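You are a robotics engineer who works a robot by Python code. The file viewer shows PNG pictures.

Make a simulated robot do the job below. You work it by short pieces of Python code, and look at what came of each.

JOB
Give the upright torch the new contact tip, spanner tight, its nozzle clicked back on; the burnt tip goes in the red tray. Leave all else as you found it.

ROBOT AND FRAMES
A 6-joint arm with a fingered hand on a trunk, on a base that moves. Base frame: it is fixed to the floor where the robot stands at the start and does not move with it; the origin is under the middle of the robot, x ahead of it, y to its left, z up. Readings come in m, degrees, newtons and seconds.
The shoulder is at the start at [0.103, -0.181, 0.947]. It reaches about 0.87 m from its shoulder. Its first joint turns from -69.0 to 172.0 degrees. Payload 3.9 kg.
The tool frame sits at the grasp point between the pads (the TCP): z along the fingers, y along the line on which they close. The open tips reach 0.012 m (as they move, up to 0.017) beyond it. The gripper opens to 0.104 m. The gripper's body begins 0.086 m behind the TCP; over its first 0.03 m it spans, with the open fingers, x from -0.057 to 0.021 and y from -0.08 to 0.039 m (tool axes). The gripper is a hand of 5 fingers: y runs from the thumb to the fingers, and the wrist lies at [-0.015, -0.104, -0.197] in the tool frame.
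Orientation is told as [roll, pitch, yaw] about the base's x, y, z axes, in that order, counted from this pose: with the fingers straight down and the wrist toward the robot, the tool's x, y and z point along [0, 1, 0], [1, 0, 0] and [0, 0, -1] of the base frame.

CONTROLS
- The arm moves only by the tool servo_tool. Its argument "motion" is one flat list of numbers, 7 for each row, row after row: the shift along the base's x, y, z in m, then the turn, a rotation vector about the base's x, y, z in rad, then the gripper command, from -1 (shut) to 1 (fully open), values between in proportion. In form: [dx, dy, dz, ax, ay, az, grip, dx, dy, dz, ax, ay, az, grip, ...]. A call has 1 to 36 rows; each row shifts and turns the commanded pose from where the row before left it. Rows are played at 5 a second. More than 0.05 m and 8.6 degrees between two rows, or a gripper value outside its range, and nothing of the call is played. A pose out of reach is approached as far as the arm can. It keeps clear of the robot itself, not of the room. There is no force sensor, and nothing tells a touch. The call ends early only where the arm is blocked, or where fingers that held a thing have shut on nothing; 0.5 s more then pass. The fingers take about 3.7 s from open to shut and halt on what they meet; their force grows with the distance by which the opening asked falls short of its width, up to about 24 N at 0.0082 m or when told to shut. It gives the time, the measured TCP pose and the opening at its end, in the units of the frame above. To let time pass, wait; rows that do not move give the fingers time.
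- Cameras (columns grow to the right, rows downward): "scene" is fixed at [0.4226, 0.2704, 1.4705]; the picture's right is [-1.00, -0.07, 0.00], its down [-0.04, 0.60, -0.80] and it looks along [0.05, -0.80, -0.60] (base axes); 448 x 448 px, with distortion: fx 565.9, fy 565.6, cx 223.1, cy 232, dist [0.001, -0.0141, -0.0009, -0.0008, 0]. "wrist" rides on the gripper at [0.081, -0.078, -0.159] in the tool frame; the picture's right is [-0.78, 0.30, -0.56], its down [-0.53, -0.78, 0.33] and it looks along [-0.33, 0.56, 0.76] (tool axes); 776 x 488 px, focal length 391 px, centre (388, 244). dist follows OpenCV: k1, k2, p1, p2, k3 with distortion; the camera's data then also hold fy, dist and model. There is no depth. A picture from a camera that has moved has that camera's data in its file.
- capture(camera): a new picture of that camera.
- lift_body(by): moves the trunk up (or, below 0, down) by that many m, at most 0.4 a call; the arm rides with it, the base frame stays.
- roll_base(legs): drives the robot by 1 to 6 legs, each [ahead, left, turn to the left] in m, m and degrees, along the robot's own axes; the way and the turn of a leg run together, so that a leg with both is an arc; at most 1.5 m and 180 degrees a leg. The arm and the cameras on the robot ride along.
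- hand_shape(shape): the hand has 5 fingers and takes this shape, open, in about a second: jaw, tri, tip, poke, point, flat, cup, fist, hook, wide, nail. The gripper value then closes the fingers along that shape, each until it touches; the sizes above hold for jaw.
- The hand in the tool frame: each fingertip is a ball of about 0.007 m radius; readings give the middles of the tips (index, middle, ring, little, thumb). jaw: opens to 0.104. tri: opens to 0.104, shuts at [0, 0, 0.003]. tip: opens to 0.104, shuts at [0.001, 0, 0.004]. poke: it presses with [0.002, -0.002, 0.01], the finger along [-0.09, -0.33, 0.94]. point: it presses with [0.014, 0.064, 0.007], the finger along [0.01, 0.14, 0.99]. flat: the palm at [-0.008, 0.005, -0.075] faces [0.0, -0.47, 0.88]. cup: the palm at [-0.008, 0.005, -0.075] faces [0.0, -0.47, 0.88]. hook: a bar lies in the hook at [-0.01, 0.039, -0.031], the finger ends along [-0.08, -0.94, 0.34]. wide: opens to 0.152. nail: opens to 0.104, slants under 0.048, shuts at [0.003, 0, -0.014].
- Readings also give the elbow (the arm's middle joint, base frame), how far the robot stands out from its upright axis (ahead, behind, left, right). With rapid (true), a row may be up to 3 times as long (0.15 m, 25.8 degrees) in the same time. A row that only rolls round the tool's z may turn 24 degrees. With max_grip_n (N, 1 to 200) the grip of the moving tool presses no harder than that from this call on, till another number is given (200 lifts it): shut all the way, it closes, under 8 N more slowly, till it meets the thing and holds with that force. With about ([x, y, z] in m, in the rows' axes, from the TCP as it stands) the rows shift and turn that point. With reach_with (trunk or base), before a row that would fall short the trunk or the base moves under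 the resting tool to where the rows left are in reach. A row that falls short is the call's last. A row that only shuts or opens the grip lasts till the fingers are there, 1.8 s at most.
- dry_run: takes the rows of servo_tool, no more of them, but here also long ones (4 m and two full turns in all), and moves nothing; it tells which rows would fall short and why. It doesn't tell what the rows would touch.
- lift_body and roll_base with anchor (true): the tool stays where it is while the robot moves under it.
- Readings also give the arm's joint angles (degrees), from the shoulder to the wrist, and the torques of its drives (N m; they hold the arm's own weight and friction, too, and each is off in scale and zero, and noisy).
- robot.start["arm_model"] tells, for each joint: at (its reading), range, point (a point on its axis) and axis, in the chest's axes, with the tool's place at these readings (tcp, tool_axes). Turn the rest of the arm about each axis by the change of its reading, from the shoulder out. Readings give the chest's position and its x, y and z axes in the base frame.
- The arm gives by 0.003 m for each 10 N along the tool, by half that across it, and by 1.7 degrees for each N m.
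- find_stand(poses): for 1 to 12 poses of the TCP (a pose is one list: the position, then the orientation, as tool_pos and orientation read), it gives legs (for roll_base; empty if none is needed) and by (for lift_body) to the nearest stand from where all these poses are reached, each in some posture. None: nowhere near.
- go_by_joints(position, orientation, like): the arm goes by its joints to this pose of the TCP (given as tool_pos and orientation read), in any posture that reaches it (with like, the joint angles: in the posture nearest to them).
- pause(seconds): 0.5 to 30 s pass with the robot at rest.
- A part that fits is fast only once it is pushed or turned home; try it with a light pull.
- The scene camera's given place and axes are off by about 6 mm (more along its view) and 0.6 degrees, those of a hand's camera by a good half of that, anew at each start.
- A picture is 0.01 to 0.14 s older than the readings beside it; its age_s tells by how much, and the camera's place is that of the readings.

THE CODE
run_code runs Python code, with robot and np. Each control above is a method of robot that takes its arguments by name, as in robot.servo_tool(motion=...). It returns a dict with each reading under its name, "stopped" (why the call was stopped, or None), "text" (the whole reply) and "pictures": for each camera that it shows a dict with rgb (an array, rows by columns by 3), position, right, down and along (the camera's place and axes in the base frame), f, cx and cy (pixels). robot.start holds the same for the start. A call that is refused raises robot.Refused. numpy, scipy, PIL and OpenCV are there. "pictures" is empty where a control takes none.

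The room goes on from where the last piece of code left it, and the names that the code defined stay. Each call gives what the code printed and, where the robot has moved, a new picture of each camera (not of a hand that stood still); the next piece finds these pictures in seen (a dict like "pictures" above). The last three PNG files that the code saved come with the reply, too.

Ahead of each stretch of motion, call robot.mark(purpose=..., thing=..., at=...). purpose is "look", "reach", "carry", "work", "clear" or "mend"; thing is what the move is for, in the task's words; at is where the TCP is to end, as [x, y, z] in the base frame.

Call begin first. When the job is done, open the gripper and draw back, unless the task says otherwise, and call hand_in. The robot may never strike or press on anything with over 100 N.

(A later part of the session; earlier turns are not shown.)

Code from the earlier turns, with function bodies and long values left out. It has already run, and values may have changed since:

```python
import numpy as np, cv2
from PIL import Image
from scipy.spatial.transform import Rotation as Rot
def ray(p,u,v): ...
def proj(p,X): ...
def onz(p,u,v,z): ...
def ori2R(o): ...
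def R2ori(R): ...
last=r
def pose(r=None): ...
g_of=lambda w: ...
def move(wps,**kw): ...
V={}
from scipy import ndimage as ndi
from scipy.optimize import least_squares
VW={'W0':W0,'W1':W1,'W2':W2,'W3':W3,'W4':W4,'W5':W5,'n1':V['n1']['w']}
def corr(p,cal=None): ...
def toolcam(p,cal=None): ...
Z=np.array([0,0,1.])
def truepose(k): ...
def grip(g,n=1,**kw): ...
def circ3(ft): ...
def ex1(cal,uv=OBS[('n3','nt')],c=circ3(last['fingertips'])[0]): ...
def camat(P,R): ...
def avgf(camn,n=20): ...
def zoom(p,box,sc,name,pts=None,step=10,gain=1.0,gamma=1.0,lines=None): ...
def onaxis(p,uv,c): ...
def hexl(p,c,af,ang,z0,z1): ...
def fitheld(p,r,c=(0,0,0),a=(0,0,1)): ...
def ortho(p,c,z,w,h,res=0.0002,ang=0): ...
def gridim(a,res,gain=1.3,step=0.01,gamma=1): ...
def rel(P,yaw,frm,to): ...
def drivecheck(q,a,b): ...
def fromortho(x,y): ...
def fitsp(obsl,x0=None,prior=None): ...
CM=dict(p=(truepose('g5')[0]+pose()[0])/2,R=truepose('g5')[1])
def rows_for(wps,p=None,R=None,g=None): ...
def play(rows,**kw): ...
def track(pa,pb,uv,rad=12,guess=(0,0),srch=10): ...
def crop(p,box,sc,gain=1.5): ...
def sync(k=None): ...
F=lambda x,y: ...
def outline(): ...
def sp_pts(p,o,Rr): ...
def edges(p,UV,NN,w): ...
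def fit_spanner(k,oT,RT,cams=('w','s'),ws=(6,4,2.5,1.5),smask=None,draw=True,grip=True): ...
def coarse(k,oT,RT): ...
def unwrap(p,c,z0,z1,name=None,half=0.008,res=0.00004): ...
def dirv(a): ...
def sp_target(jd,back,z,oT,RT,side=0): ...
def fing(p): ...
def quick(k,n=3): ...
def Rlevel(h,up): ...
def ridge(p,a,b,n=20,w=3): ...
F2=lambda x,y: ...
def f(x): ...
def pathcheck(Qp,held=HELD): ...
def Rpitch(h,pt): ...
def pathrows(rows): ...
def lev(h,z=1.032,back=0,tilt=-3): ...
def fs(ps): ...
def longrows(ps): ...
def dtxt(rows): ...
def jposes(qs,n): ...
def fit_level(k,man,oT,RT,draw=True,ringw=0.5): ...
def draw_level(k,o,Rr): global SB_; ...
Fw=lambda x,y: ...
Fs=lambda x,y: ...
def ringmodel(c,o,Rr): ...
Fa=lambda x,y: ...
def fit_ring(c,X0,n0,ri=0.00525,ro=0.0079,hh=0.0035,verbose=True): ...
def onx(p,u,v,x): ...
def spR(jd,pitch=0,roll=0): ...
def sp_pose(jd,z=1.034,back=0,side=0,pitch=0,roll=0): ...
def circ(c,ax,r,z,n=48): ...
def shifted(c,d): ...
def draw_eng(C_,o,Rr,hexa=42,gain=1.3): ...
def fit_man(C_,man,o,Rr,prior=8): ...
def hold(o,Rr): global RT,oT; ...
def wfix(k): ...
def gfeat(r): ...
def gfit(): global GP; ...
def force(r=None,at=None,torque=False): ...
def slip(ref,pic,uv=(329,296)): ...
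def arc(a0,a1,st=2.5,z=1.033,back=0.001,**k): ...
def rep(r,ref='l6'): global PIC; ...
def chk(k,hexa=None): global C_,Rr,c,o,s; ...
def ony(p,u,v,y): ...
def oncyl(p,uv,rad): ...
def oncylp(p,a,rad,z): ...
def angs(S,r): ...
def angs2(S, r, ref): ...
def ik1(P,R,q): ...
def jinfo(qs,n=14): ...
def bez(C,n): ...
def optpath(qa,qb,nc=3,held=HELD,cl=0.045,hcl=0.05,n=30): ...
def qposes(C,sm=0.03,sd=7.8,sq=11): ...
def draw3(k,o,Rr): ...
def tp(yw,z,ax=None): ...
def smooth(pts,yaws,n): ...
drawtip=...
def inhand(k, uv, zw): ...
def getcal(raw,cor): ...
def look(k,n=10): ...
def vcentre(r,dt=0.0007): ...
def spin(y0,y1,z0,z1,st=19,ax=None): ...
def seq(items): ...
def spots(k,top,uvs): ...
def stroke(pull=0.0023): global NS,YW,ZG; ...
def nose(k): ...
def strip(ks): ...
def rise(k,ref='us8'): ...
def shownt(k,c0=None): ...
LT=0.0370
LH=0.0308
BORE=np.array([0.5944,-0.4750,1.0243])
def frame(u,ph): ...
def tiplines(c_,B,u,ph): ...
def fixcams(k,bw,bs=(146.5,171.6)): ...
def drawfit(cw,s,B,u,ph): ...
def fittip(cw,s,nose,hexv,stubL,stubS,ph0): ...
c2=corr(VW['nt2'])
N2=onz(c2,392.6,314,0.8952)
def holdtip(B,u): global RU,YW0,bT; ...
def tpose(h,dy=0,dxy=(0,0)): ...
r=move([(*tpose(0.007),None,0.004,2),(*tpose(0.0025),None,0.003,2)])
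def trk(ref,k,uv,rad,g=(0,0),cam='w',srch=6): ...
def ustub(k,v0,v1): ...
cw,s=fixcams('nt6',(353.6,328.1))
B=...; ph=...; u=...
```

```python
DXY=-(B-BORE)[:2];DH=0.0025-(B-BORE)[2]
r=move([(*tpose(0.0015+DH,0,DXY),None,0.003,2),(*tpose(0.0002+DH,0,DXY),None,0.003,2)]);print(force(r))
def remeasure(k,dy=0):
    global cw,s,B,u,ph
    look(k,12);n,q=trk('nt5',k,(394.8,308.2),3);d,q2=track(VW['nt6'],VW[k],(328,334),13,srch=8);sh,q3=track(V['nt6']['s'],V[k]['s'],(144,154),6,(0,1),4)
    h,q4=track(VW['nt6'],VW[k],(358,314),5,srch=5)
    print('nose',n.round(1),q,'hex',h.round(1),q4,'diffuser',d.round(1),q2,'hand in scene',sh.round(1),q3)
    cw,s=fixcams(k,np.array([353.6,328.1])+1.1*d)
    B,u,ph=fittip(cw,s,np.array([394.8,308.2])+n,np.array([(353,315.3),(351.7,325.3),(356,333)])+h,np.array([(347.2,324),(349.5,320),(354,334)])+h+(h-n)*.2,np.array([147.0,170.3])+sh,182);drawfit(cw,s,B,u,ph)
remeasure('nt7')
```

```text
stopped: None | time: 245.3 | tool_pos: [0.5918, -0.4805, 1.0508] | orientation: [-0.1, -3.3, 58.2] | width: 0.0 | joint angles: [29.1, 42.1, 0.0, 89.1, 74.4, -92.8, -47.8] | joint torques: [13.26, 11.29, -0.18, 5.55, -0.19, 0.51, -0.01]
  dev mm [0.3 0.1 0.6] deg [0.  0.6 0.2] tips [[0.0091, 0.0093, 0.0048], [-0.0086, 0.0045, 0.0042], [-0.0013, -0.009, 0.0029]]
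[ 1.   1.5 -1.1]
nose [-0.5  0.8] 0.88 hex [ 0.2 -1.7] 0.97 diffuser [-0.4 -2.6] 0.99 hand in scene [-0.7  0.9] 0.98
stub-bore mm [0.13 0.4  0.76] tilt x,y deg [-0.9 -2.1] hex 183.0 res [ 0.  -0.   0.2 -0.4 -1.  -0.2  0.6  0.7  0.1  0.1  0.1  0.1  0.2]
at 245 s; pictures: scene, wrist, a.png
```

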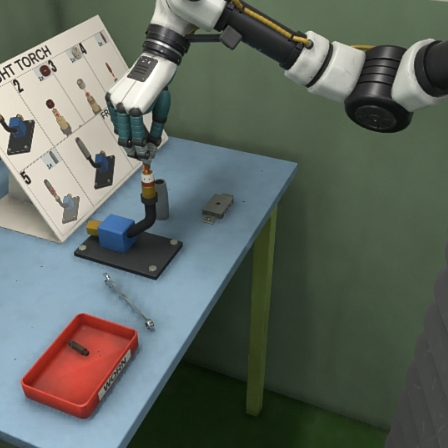

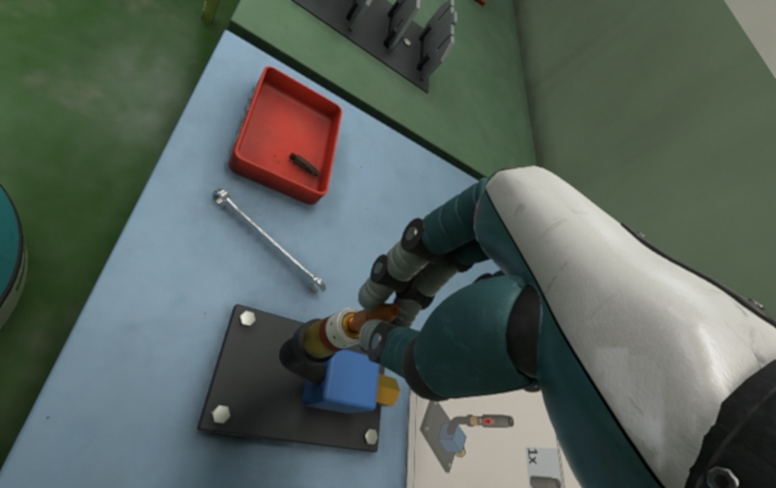

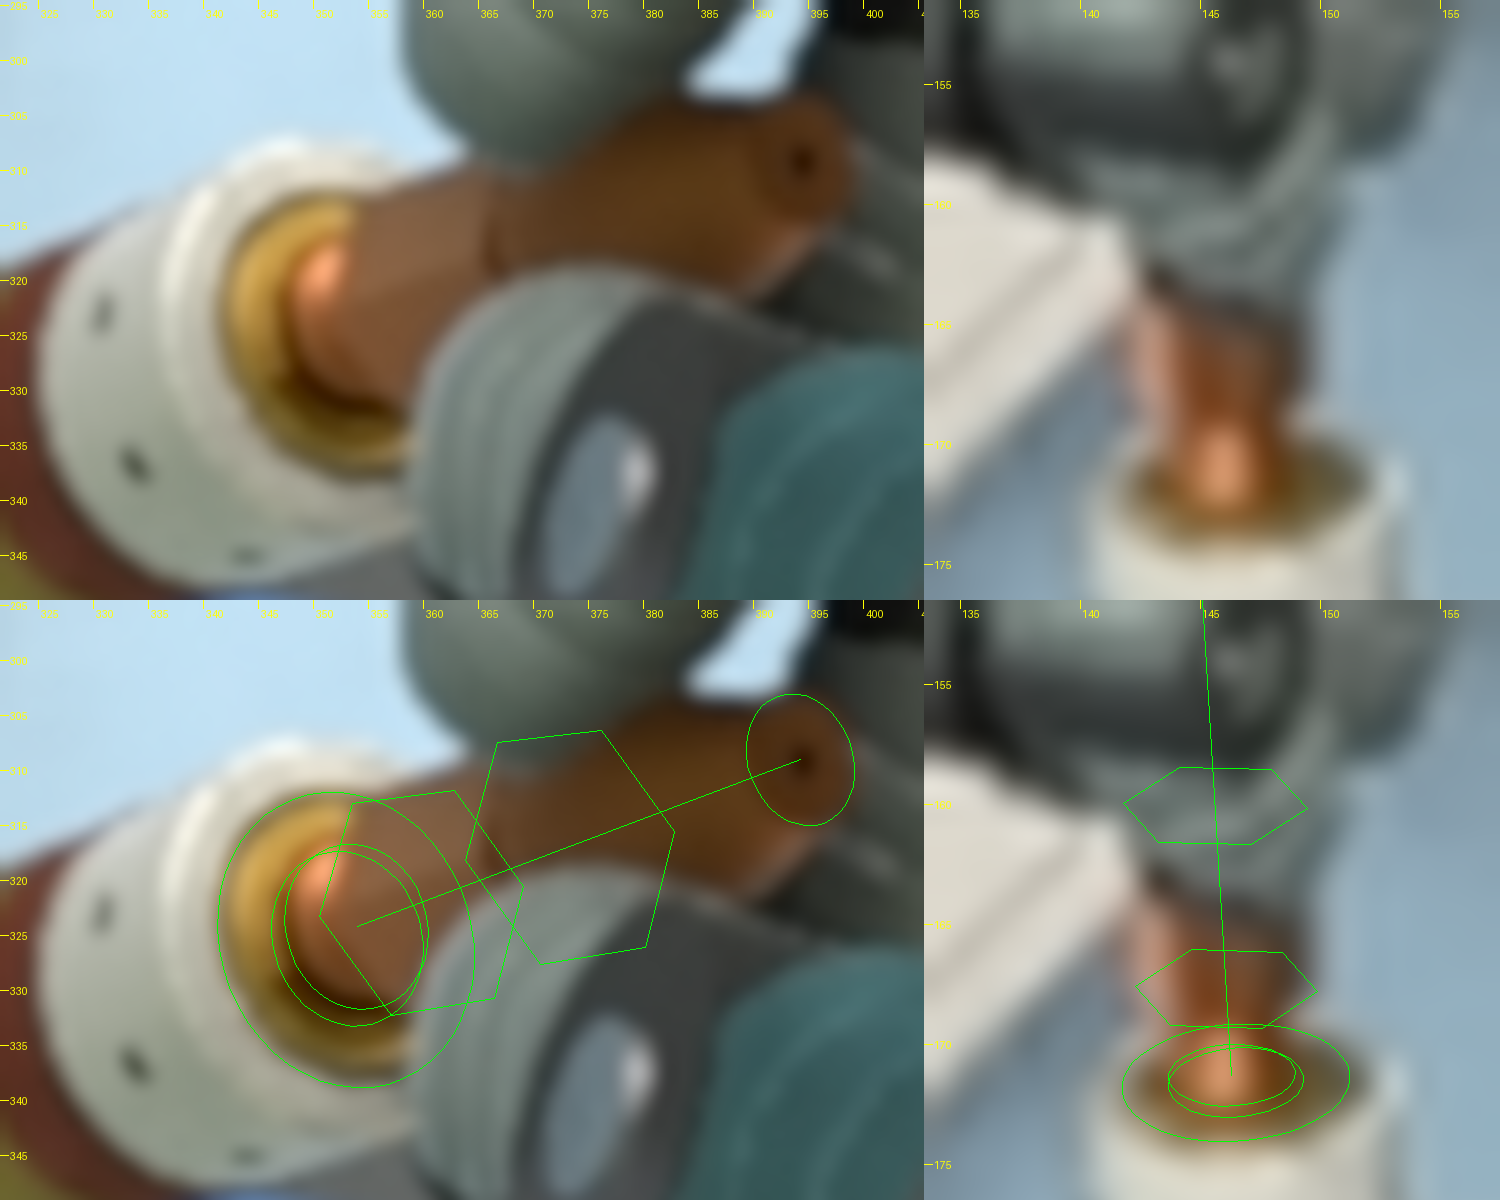

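```python
DXY=DXY+[0.0,0.0004]
r=move([(*tpose(-0.0020+DH,0,DXY),None,0.0012,2)]);print(force(r));remeasure('nt8')
```

```text
stopped: None | time: 246.0 | tool_pos: [0.5934, -0.4807, 1.0486] | orientation: [-0.1, -3.3, 58.2] | width: 0.0 | joint angles: [28.9, 42.0, 0.0, 89.1, 74.4, -92.6, -47.9] | joint torques: [13.28, 10.61, -0.29, 4.47, -0.58, 0.14, -0.07]
  dev mm [ 1.9 -0.5  0.6] deg [0.  0.6 0.2] tips [[0.0091, 0.0093, 0.0048], [-0.008, 0.0052, 0.0035], [0.0007, -0.0084, 0.0027]]
[1.1 2.3 0.8]
nose [ 0.4 -1.9] 0.44 hex [ 0.9 -1.8] 0.97 diffuser [ 0.7 -2.5] 0.99 hand in scene [-0.7  1.7] 0.98
stub-bore mm [ 0.37  0.41 -0.35] tilt x,y deg [-0.1  0.2] hex 182.0 res [ 0.  -0.   0.1 -0.3 -1.  -0.3  0.6  0.7 -0.1  0.1  0.  -0.2 -0.1]
at 246 s; pictures: scene, wrist, a.png
```

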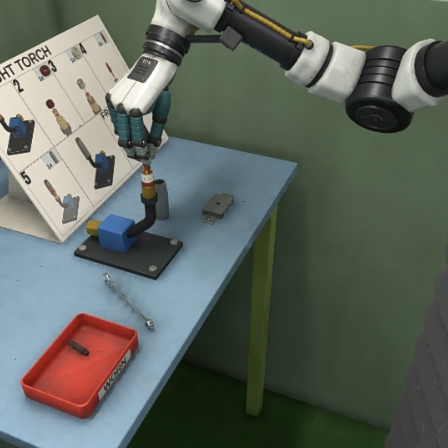

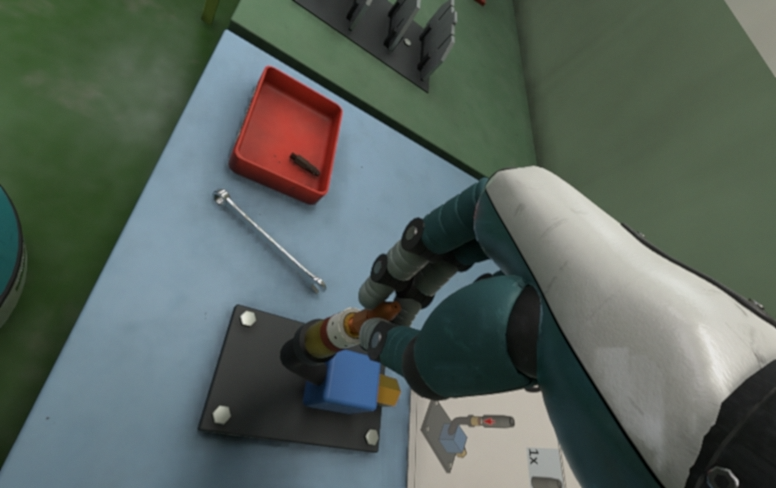

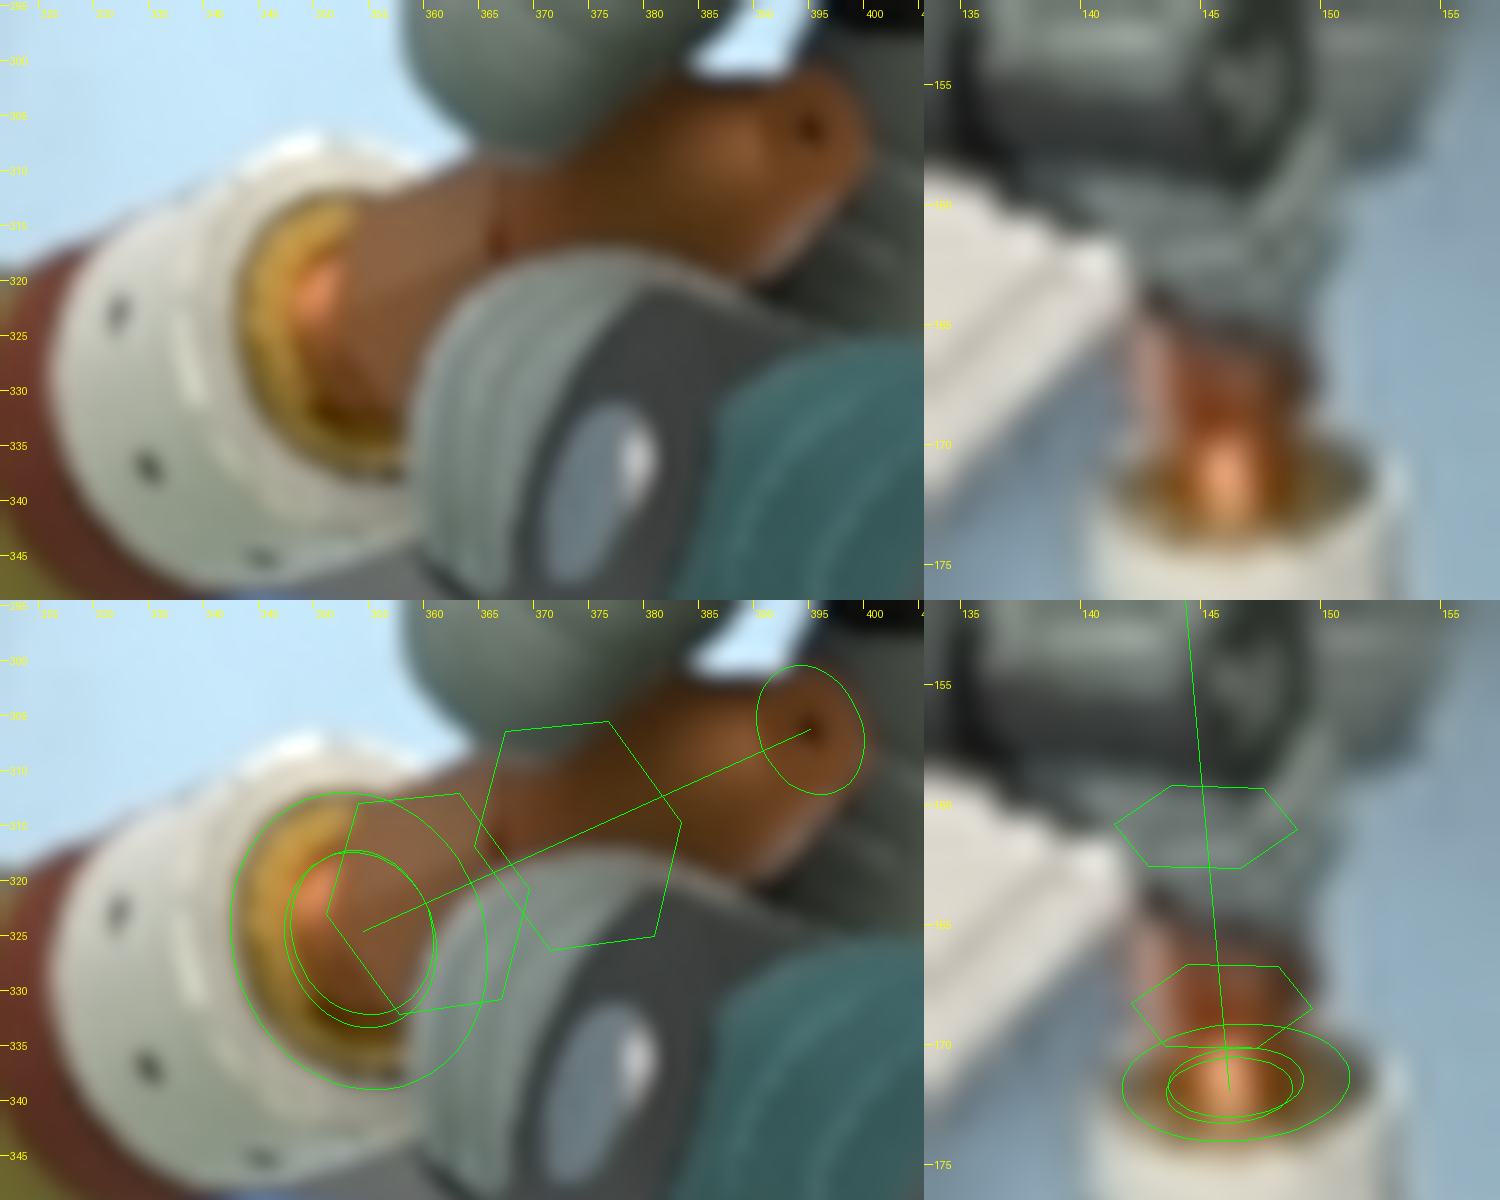

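```python
tc=toolcam(VW['nt8']);Mt=np.c_[tc['right'],tc['down'],tc['along']];Mw=np.c_[cw['right'],cw['down'],cw['along']]
G=B+0.0225*Z;gT=tc['position']+Mt@Mw.T@(G-cw['position']);print(gT,vcentre(last),CM['p']+CM['R']@gT)
gT=np.r_[(gT[:2]+vcentre(last)[0][:2])/2,gT[2]];AX2=CM['p']+CM['R']@gT+[0.0002,0.0005,0];gT0=gT-[0,0.0006,0];R00=CM['R'].copy();print(gT0,AX2)
def spose(dy,dz):
    R=Rot.from_euler('z',dy,degrees=True).as_matrix()@R00;return AX2+[0,0,dz]-R@gT0,R
robot.mark(purpose='work',thing='new contact tip',at=spose(-160,-0.001)[0].round(3).tolist())
r=play(longrows([spose(a,z) for a,z in zip(np.linspace(0,-56,8)[1:],np.linspace(-0.0003,-0.0008,7))]),max_grip_n=6);print(force(r),vcentre(r));look('nt9',12);drawtip('nt9',0.004)
```

```text
[0.00065817 0.00466234 0.00387862] (array([0.00171918, 0.00237368, 0.        ]), np.float64(0.010121780782987514)) [ 0.5936123  -0.47574339  1.04444907]
[0.00118867 0.00291801 0.00387862] [ 0.59275764 -0.47593088  1.04437179]
stopped: None | time: 247.8 | tool_pos: [0.5887, -0.4779, 1.0478] | orientation: [-0.4, -3.8, 1.6] | width: 0.0 | joint angles: [13.7, 35.8, 0.0, 111.9, 31.3, -81.2, 12.7] | joint torques: [10.38, 8.16, -0.03, 5.18, -0.6, 0.19, -0.1]
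  dev mm [-0.9 -0.7  0.5] deg [ 0.2 -0.2 -0.4] tips [[0.0091, 0.0093, 0.0048], [-0.0082, 0.0035, 0.0034], [0.0009, -0.0072, 0.0025]]
[ 2.5 -0.8  1.2] (array([0.00152063, 0.00320657, 0.        ]), np.float64(0.009725057254752721))
at 248 s; pictures: scene, wrist, a.png, b.png
```

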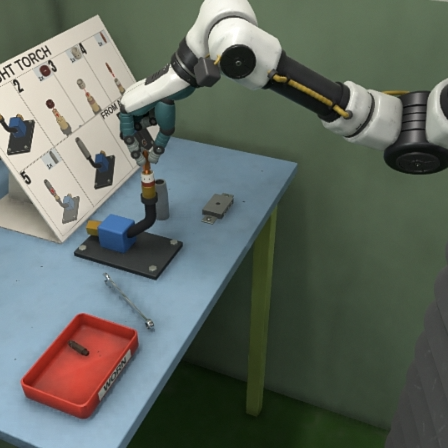

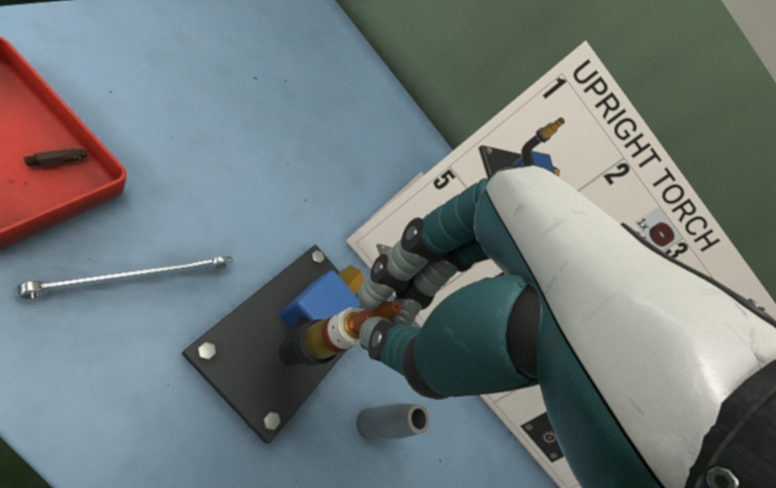

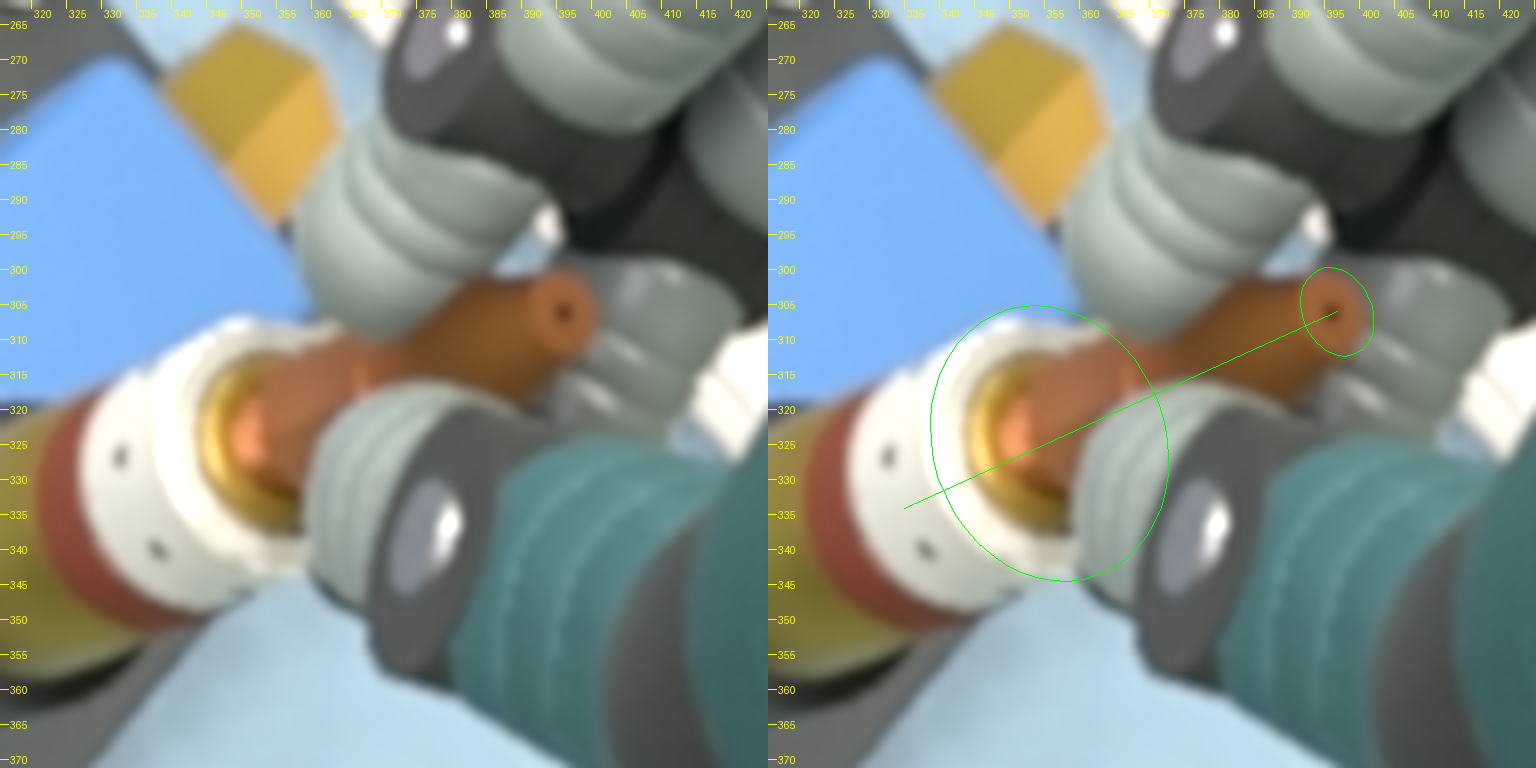

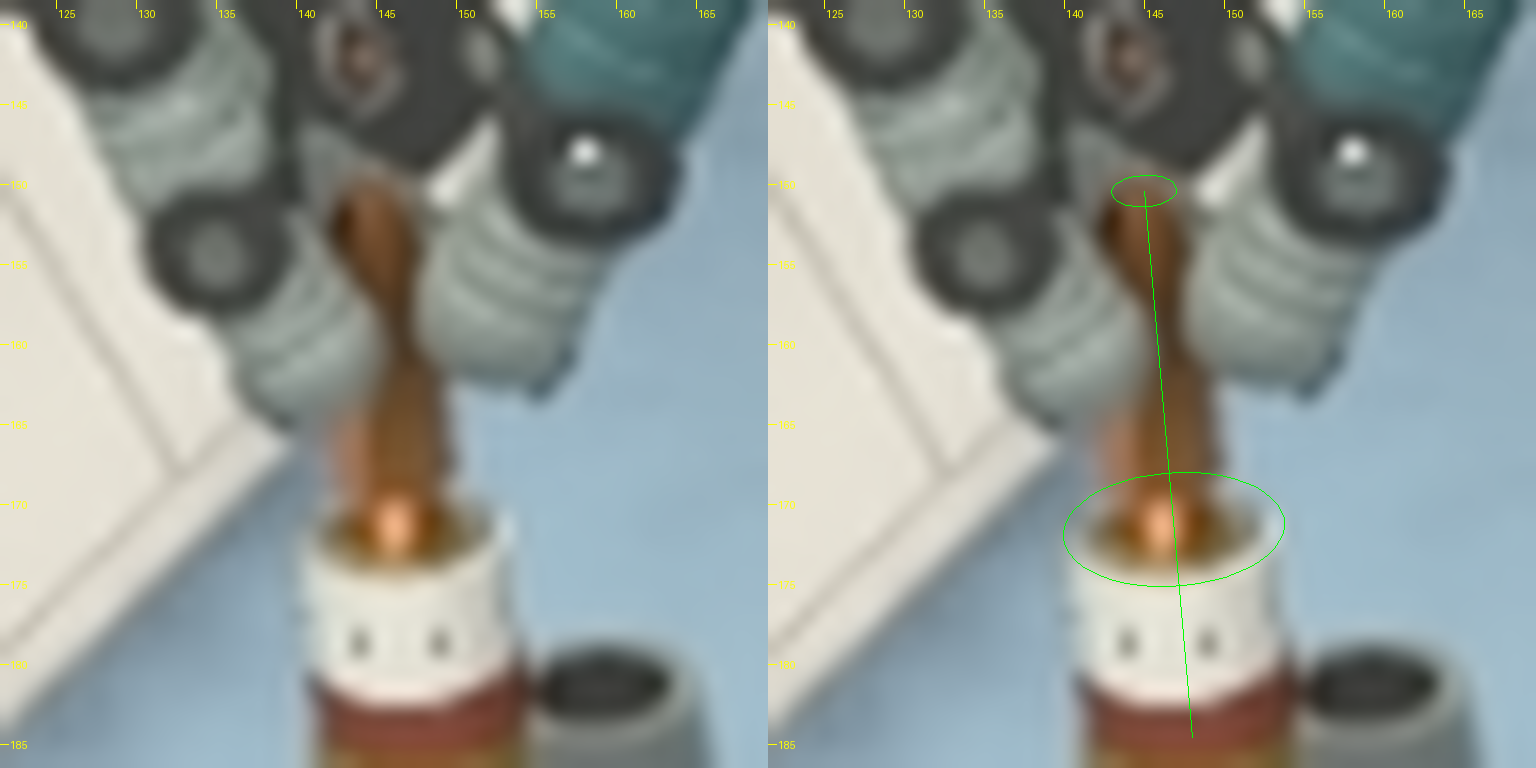

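```python
gT0=gT0-[0,0.0007,0]
rows=longrows([spose(a,z) for a,z in zip(np.linspace(-56,-160,14)[1:],np.linspace(-0.0008,-0.0012,13))]);t=dtxt(rows);print(t)
if t.startswith('every'):
    r=play(rows);print(force(r),vcentre(r));look('nt10',8)
    r=play(longrows([spose(-160,0.0006),spose(-160,0.0018)]));print(force(r),vcentre(r));look('nt11',8)
    print('diffuser',track(VW['nt10'],VW['nt11'],(328,334),13),'nose',trk('nt10','nt11',(396,307),4));drawtip('nt11',0.004)
```

```text
every row is in reach
stopped: None | time: 250.9 | tool_pos: [0.5932, -0.4734, 1.0479] | orientation: [-0.5, -3.5, -102.0] | width: 0.0006 | joint angles: [39.1, 3.6, 0.0, 73.5, -41.5, -115.4, 83.8] | joint torques: [15.81, 2.16, -0.04, 6.02, -1.16, 0.21, -0.05]
  dev mm [ 1.1 -0.1  1. ] deg [ 0.1 -0.1 -0. ] tips [[0.0092, 0.0077, 0.0032], [-0.0101, 0.0025, 0.0033], [-0.0009, -0.0075, 0.002]]
[-0.1  1.5  2.8] (array([0.00002892, 0.00332247, 0.        ]), np.float64(0.010162258085476664))
stopped: None | time: 251.5 | tool_pos: [0.593, -0.4737, 1.0492] | orientation: [-0.5, -3.4, -101.8] | width: 0.0001 | joint angles: [39.2, 3.6, 0.0, 73.5, -41.4, -115.4, 83.6] | joint torques: [18.44, 3.15, -0.05, 6.45, -1.49, 0.65, 0.07]
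  dev mm [ 0.9 -0.4 -0.7] deg [ 0.2 -0.1  0.2] tips [[0.0089, 0.0072, 0.004], [-0.0101, 0.0025, 0.0033], [-0.0009, -0.0075, 0.002]]
[-2.1  2.5 -0.2] (array([-0.00017256,  0.00312203,  0.        ]), np.float64(0.009946912800185918))
diffuser (array([-0.2,  0.4]), 1.0) nose (array([-0.4,  0.7]), 0.98)
at 251 s; pictures: scene, wrist, a.png, b.png
```

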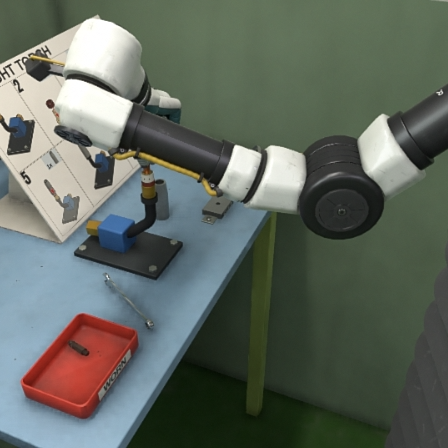

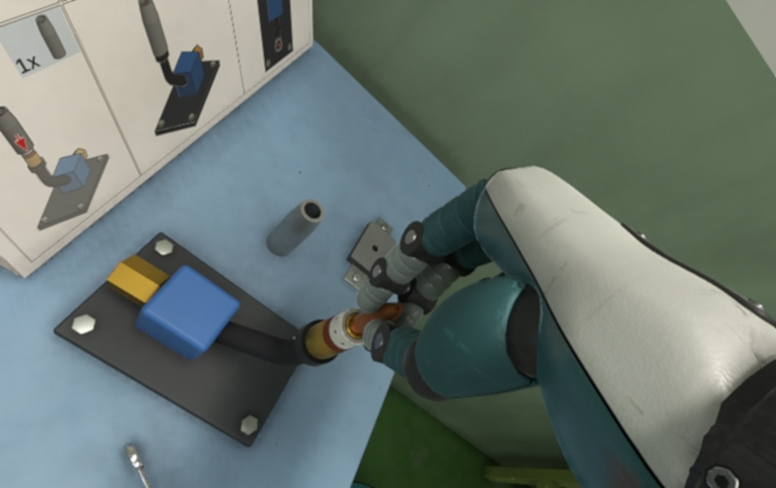

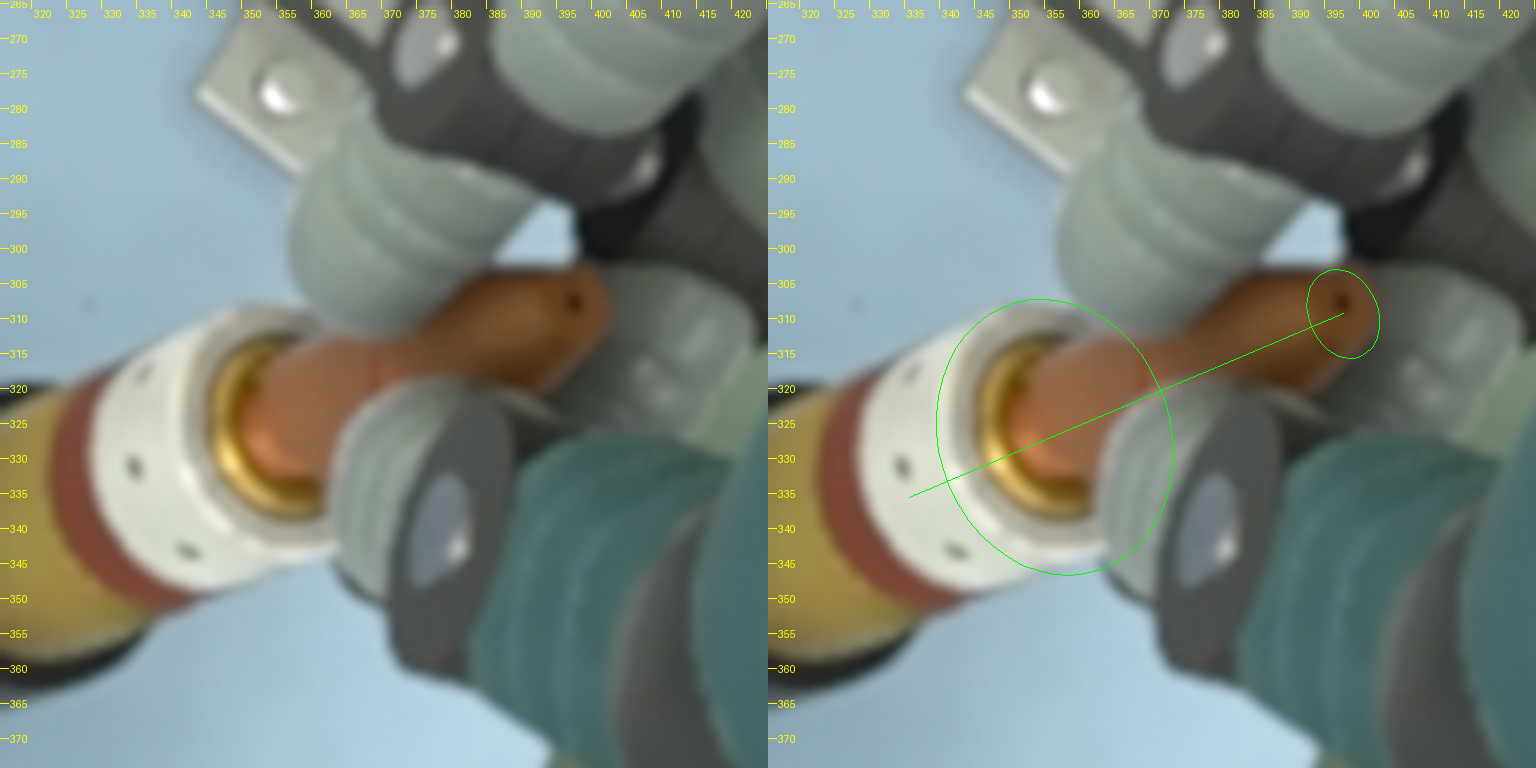

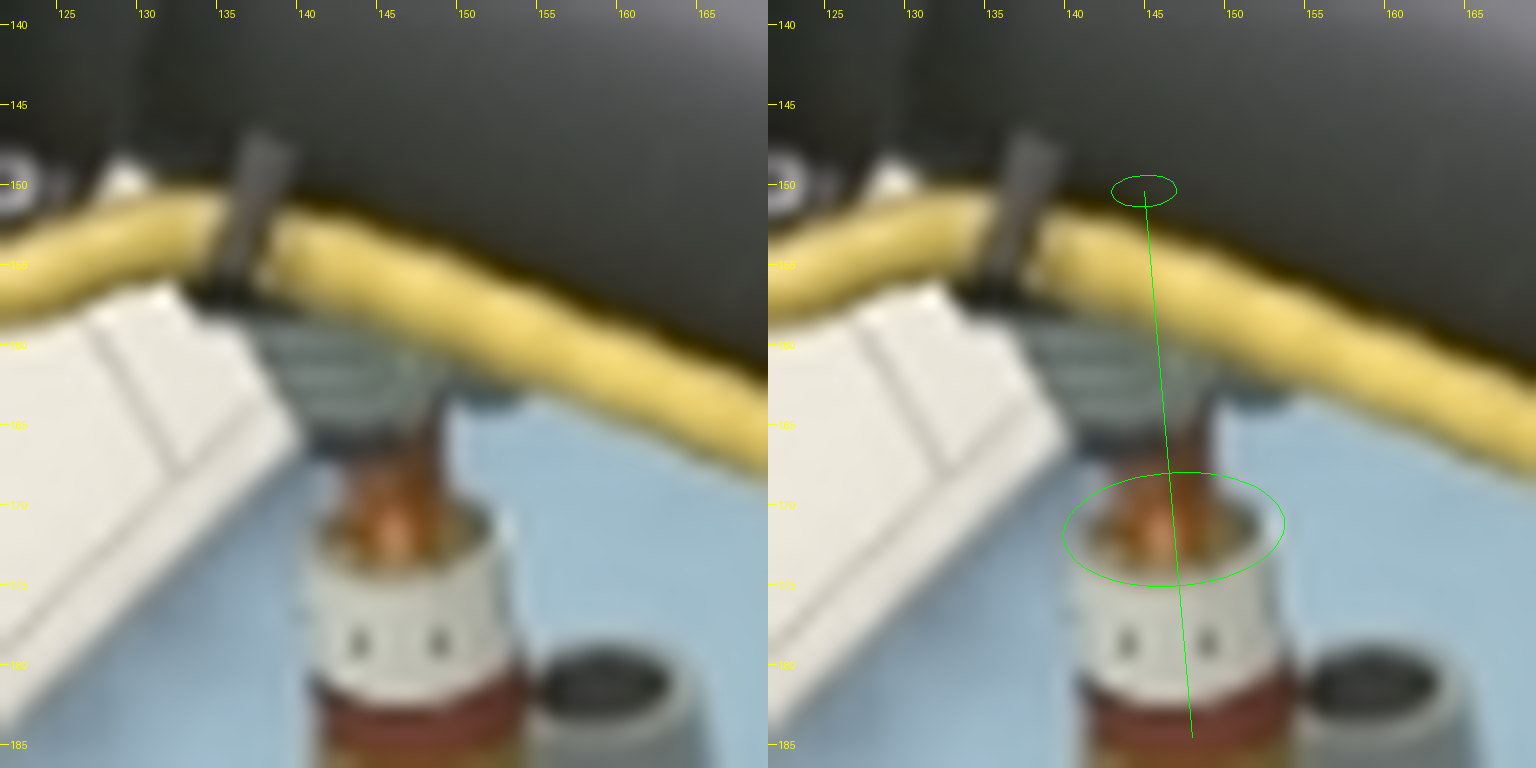

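```python
GV=np.array([0.0003,0.0015,0]);AXH=AX2*[1,1,0]+[0,0.0004,0];ZG=1.0485
def halfpose(yw,z,f):
    R=ori2R([-0.6*f,-3.6*f,yw]);return AXH+[0,0,z-0.0037]-R@(GV+[0,0,0.0037]),R
r=play(seq([('g',g_of(0.019)),[halfpose(-94.5,1.049,0.5),halfpose(-87,1.049,0)]+spin(-87,82,1.049,ZG,21.5)]));look('si0',8);print(force(r))
r=play(seq([('g',-1),spin(82,-95,ZG,ZG-0.0006,20)]),max_grip_n=9);print(force(r),vcentre(r));look('si1',8)
def pair(ks):
    ims=[]
    for k in ks:zoom(VW[k],(325,298,410,352),11,'a.png',gain=1.6,gamma=.85,step=5);a=np.array(Image.open('a.png'));zoom(V[k]['s'],(137,156,157,178),27,'a.png',gain=1.2,gamma=.85,step=5);ims.append(np.hstack([a,np.array(Image.open('a.png'))]))
    Image.fromarray(np.vstack(ims)).save('a.png')
pair(['si0','si1'])
```

```text
stopped: None | time: 254.9 | tool_pos: [0.5933, -0.4775, 1.0489] | orientation: [0.3, 0.0, 81.8] | width: 0.0206 | joint angles: [41.6, 33.9, 0.0, 74.6, 68.8, -112.4, -71.8] | joint torques: [16.57, 7.55, -0.28, 5.54, 0.0, 0.24, 0.01]
  dev mm [ 0.5 -0.4  0.4] deg [ 0.   0.3 -0.2] tips [[0.0087, 0.0151, 0.0036], [-0.0091, 0.0168, 0.0039], [0.0005, -0.0183, 0.0027]]
[-0.3  0.3  0.2]
stopped: None | time: 258.4 | tool_pos: [0.5903, -0.4745, 1.0483] | orientation: [0.4, -0.1, -95.3] | width: 0.0002 | joint angles: [36.7, 5.0, 0.0, 79.7, -36.6, -114.0, 78.1] | joint torques: [16.21, 1.69, -0.11, 6.19, -0.89, 0.82, 0.07]
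  dev mm [-2.3 -0.5  0.4] deg [-0.1 -0.4 -0.3] tips [[0.0088, 0.0069, 0.0038], [-0.0085, 0.0032, 0.0031], [-0.0001, -0.0073, 0.0035]]
[-3.   0.4  2.4] (array([0.0006802 , 0.00257094, 0.        ]), np.float64(0.009201729872781464))
at 258 s; pictures: scene, wrist, a.png
```

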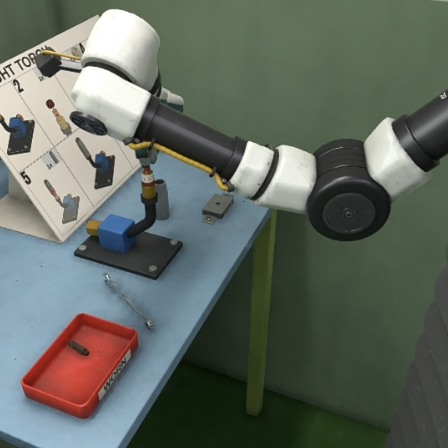

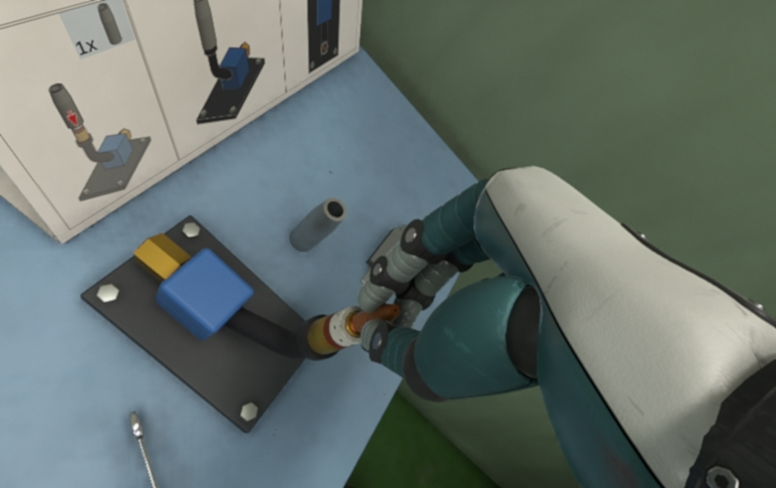

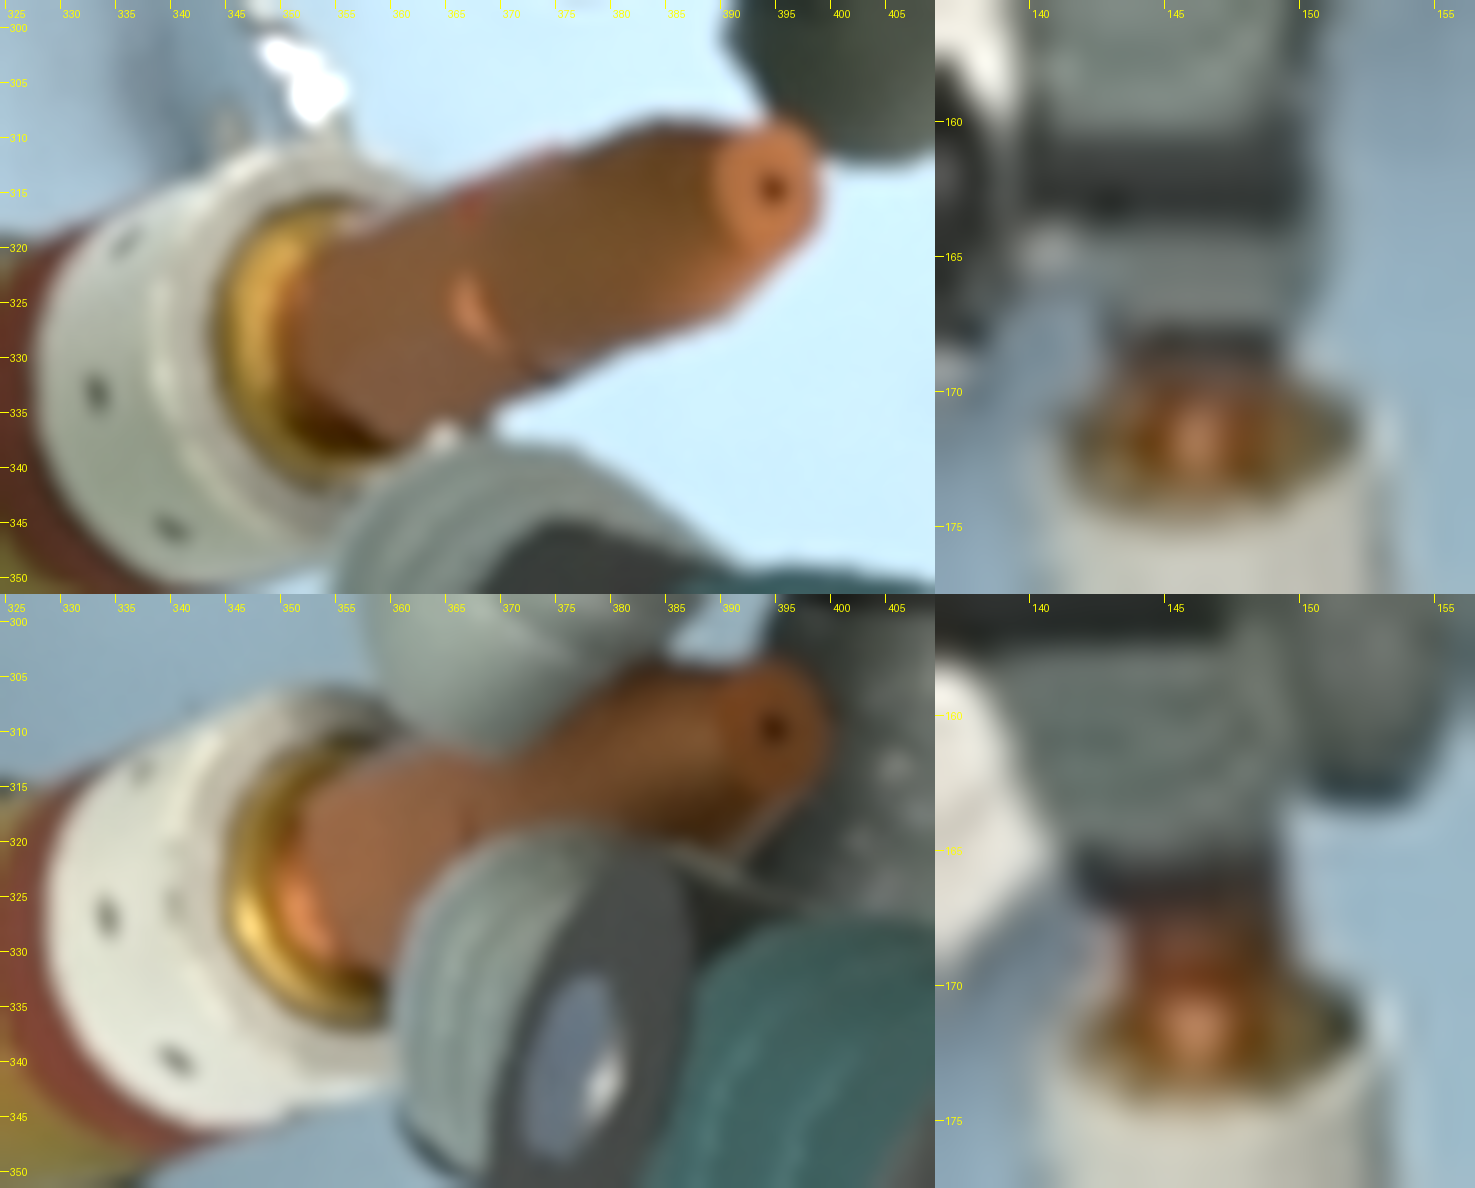

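```python
def hole(k):
    a=np.asarray(VW[k]['rgb'],np.float32)[302:326,384:406,0];a=cv2.resize(a,None,fx=10,fy=10,interpolation=cv2.INTER_LANCZOS4);a=np.log(a+5)
    yy,xx=np.mgrid[-32:33,-32:33];rr=np.hypot(xx,yy);g=ndi.gaussian_filter(a,5);ringmin=ndi.minimum_filter(g,footprint=(abs(rr-27)<1));d=ringmin-g
    y,x=np.unravel_index(d.argmax(),d.shape);w=np.clip(ringmin[y,x]-g[y-20:y+21,x-20:x+21],0,None)**2;cy,cx=ndi.center_of_mass(w);return np.array([384+(x-20+cx+.5)/10-.5,302+(y-20+cy+.5)/10-.5])
def height(k,ref='si0'):
    n=hole(k)-hole(ref);d,q=track(VW[ref],VW[k],(329,335),12,srch=8);print(k,'hole',hole(k).round(2),'diff',d.round(1),q,'dh mm',((n-1.19*d)@[.94,-.33]/1.25).round(2));return (n-1.19*d)@[.94,-.33]/1.25
GV=np.array([0.0003,0.0017,0]);AXH=AXH+[-0.0003,0.0002,0];ZG=1.0475;NI=2;HS={}
r=play(seq([('g',g_of(0.018)),spin(-95,82,CM['p'][2],ZG,22.5)]));look('si2',8);HS[2]=height('si2')
def stroke_in():
    global NI
    r=play(seq([('g',-1),spin(82,-96,ZG,ZG-0.0005,20),('g',g_of(0.018)),spin(-96,82,ZG-0.0005,ZG,22.5)]));NI+=1;look('si%d'%NI,8);HS[NI]=height('si%d'%NI);return r
for i in range(3):
    if stroke_in()['stopped']:break
pair(['si2','si%d'%NI])
```

```text
stopped: None | time: 261.7 | tool_pos: [0.5931, -0.4772, 1.0473] | orientation: [0.2, -0.1, 81.9] | width: 0.0195 | joint angles: [41.3, 33.9, 0.0, 74.7, 68.9, -112.1, -71.8] | joint torques: [16.83, 7.38, -0.23, 5.73, -0.01, 0.25, -0.03]
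  dev mm [ 0.6 -0.1 -0.2] deg [ 0.1  0.2 -0.1] tips [[0.0088, 0.0162, 0.0041], [-0.0088, 0.0163, 0.0035], [-0.0004, -0.0166, 0.0033]]
si2 hole [398.34 313.9 ] diff [ 3.3 -1.1] 0.99 dh mm -0.42
stopped: None | time: 267.9 | tool_pos: [0.5936, -0.4771, 1.0475] | orientation: [0.2, 0.0, 82.0] | width: 0.0205 | joint angles: [41.5, 33.8, 0.0, 74.6, 68.5, -112.3, -72.0] | joint torques: [16.33, 7.21, -0.1, 5.85, 0.0, 0.28, 0.01]
  dev mm [ 1.1 -0.   0. ] deg [0.  0.2 0. ] tips [[0.0088, 0.0162, 0.0041], [-0.0085, 0.0169, 0.0026], [-0.0004, -0.0166, 0.0033]]
si3 hole [396.25 314.25] diff [ 2.1 -0.8] 1.0 dh mm -0.92
stopped: None | time: 274.4 | tool_pos: [0.595, -0.4781, 1.0474] | orientation: [0.3, -0.3, 81.9] | width: 0.019 | joint angles: [42.0, 33.7, 0.0, 73.6, 68.3, -112.3, -72.4] | joint torques: [16.34, 8.2, -0.12, 6.27, 0.18, 0.29, -0.02]
  dev mm [ 2.5 -1.  -0.1] deg [ 0.3  0.3 -0.1] tips [[0.0088, 0.0162, 0.0041], [-0.0095, 0.016, 0.005], [-0.0004, -0.0166, 0.0033]]
si4 hole [393.05 311.07] diff [-0.1 -3.3] 1.0 dh mm -1.3
stopped: None | time: 280.3 | tool_pos: [0.5952, -0.4769, 1.0468] | orientation: [0.2, -0.2, 82.0] | width: 0.021 | joint angles: [41.9, 33.6, 0.0, 73.9, 68.4, -112.1, -72.4] | joint torques: [16.01, 8.0, -0.13, 6.16, 0.07, 0.32, 0.02]
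  dev mm [ 2.7  0.2 -0.7] deg [0.2 0.2 0. ] tips [[0.0088, 0.0162, 0.0041], [-0.0095, 0.016, 0.005], [-0.0004, -0.0166, 0.0033]]
si5 hole [390.11 313.14] diff [-3.1 -1.5] 0.99 dh mm -0.8
at 280 s; pictures: scene, wrist, a.png
```

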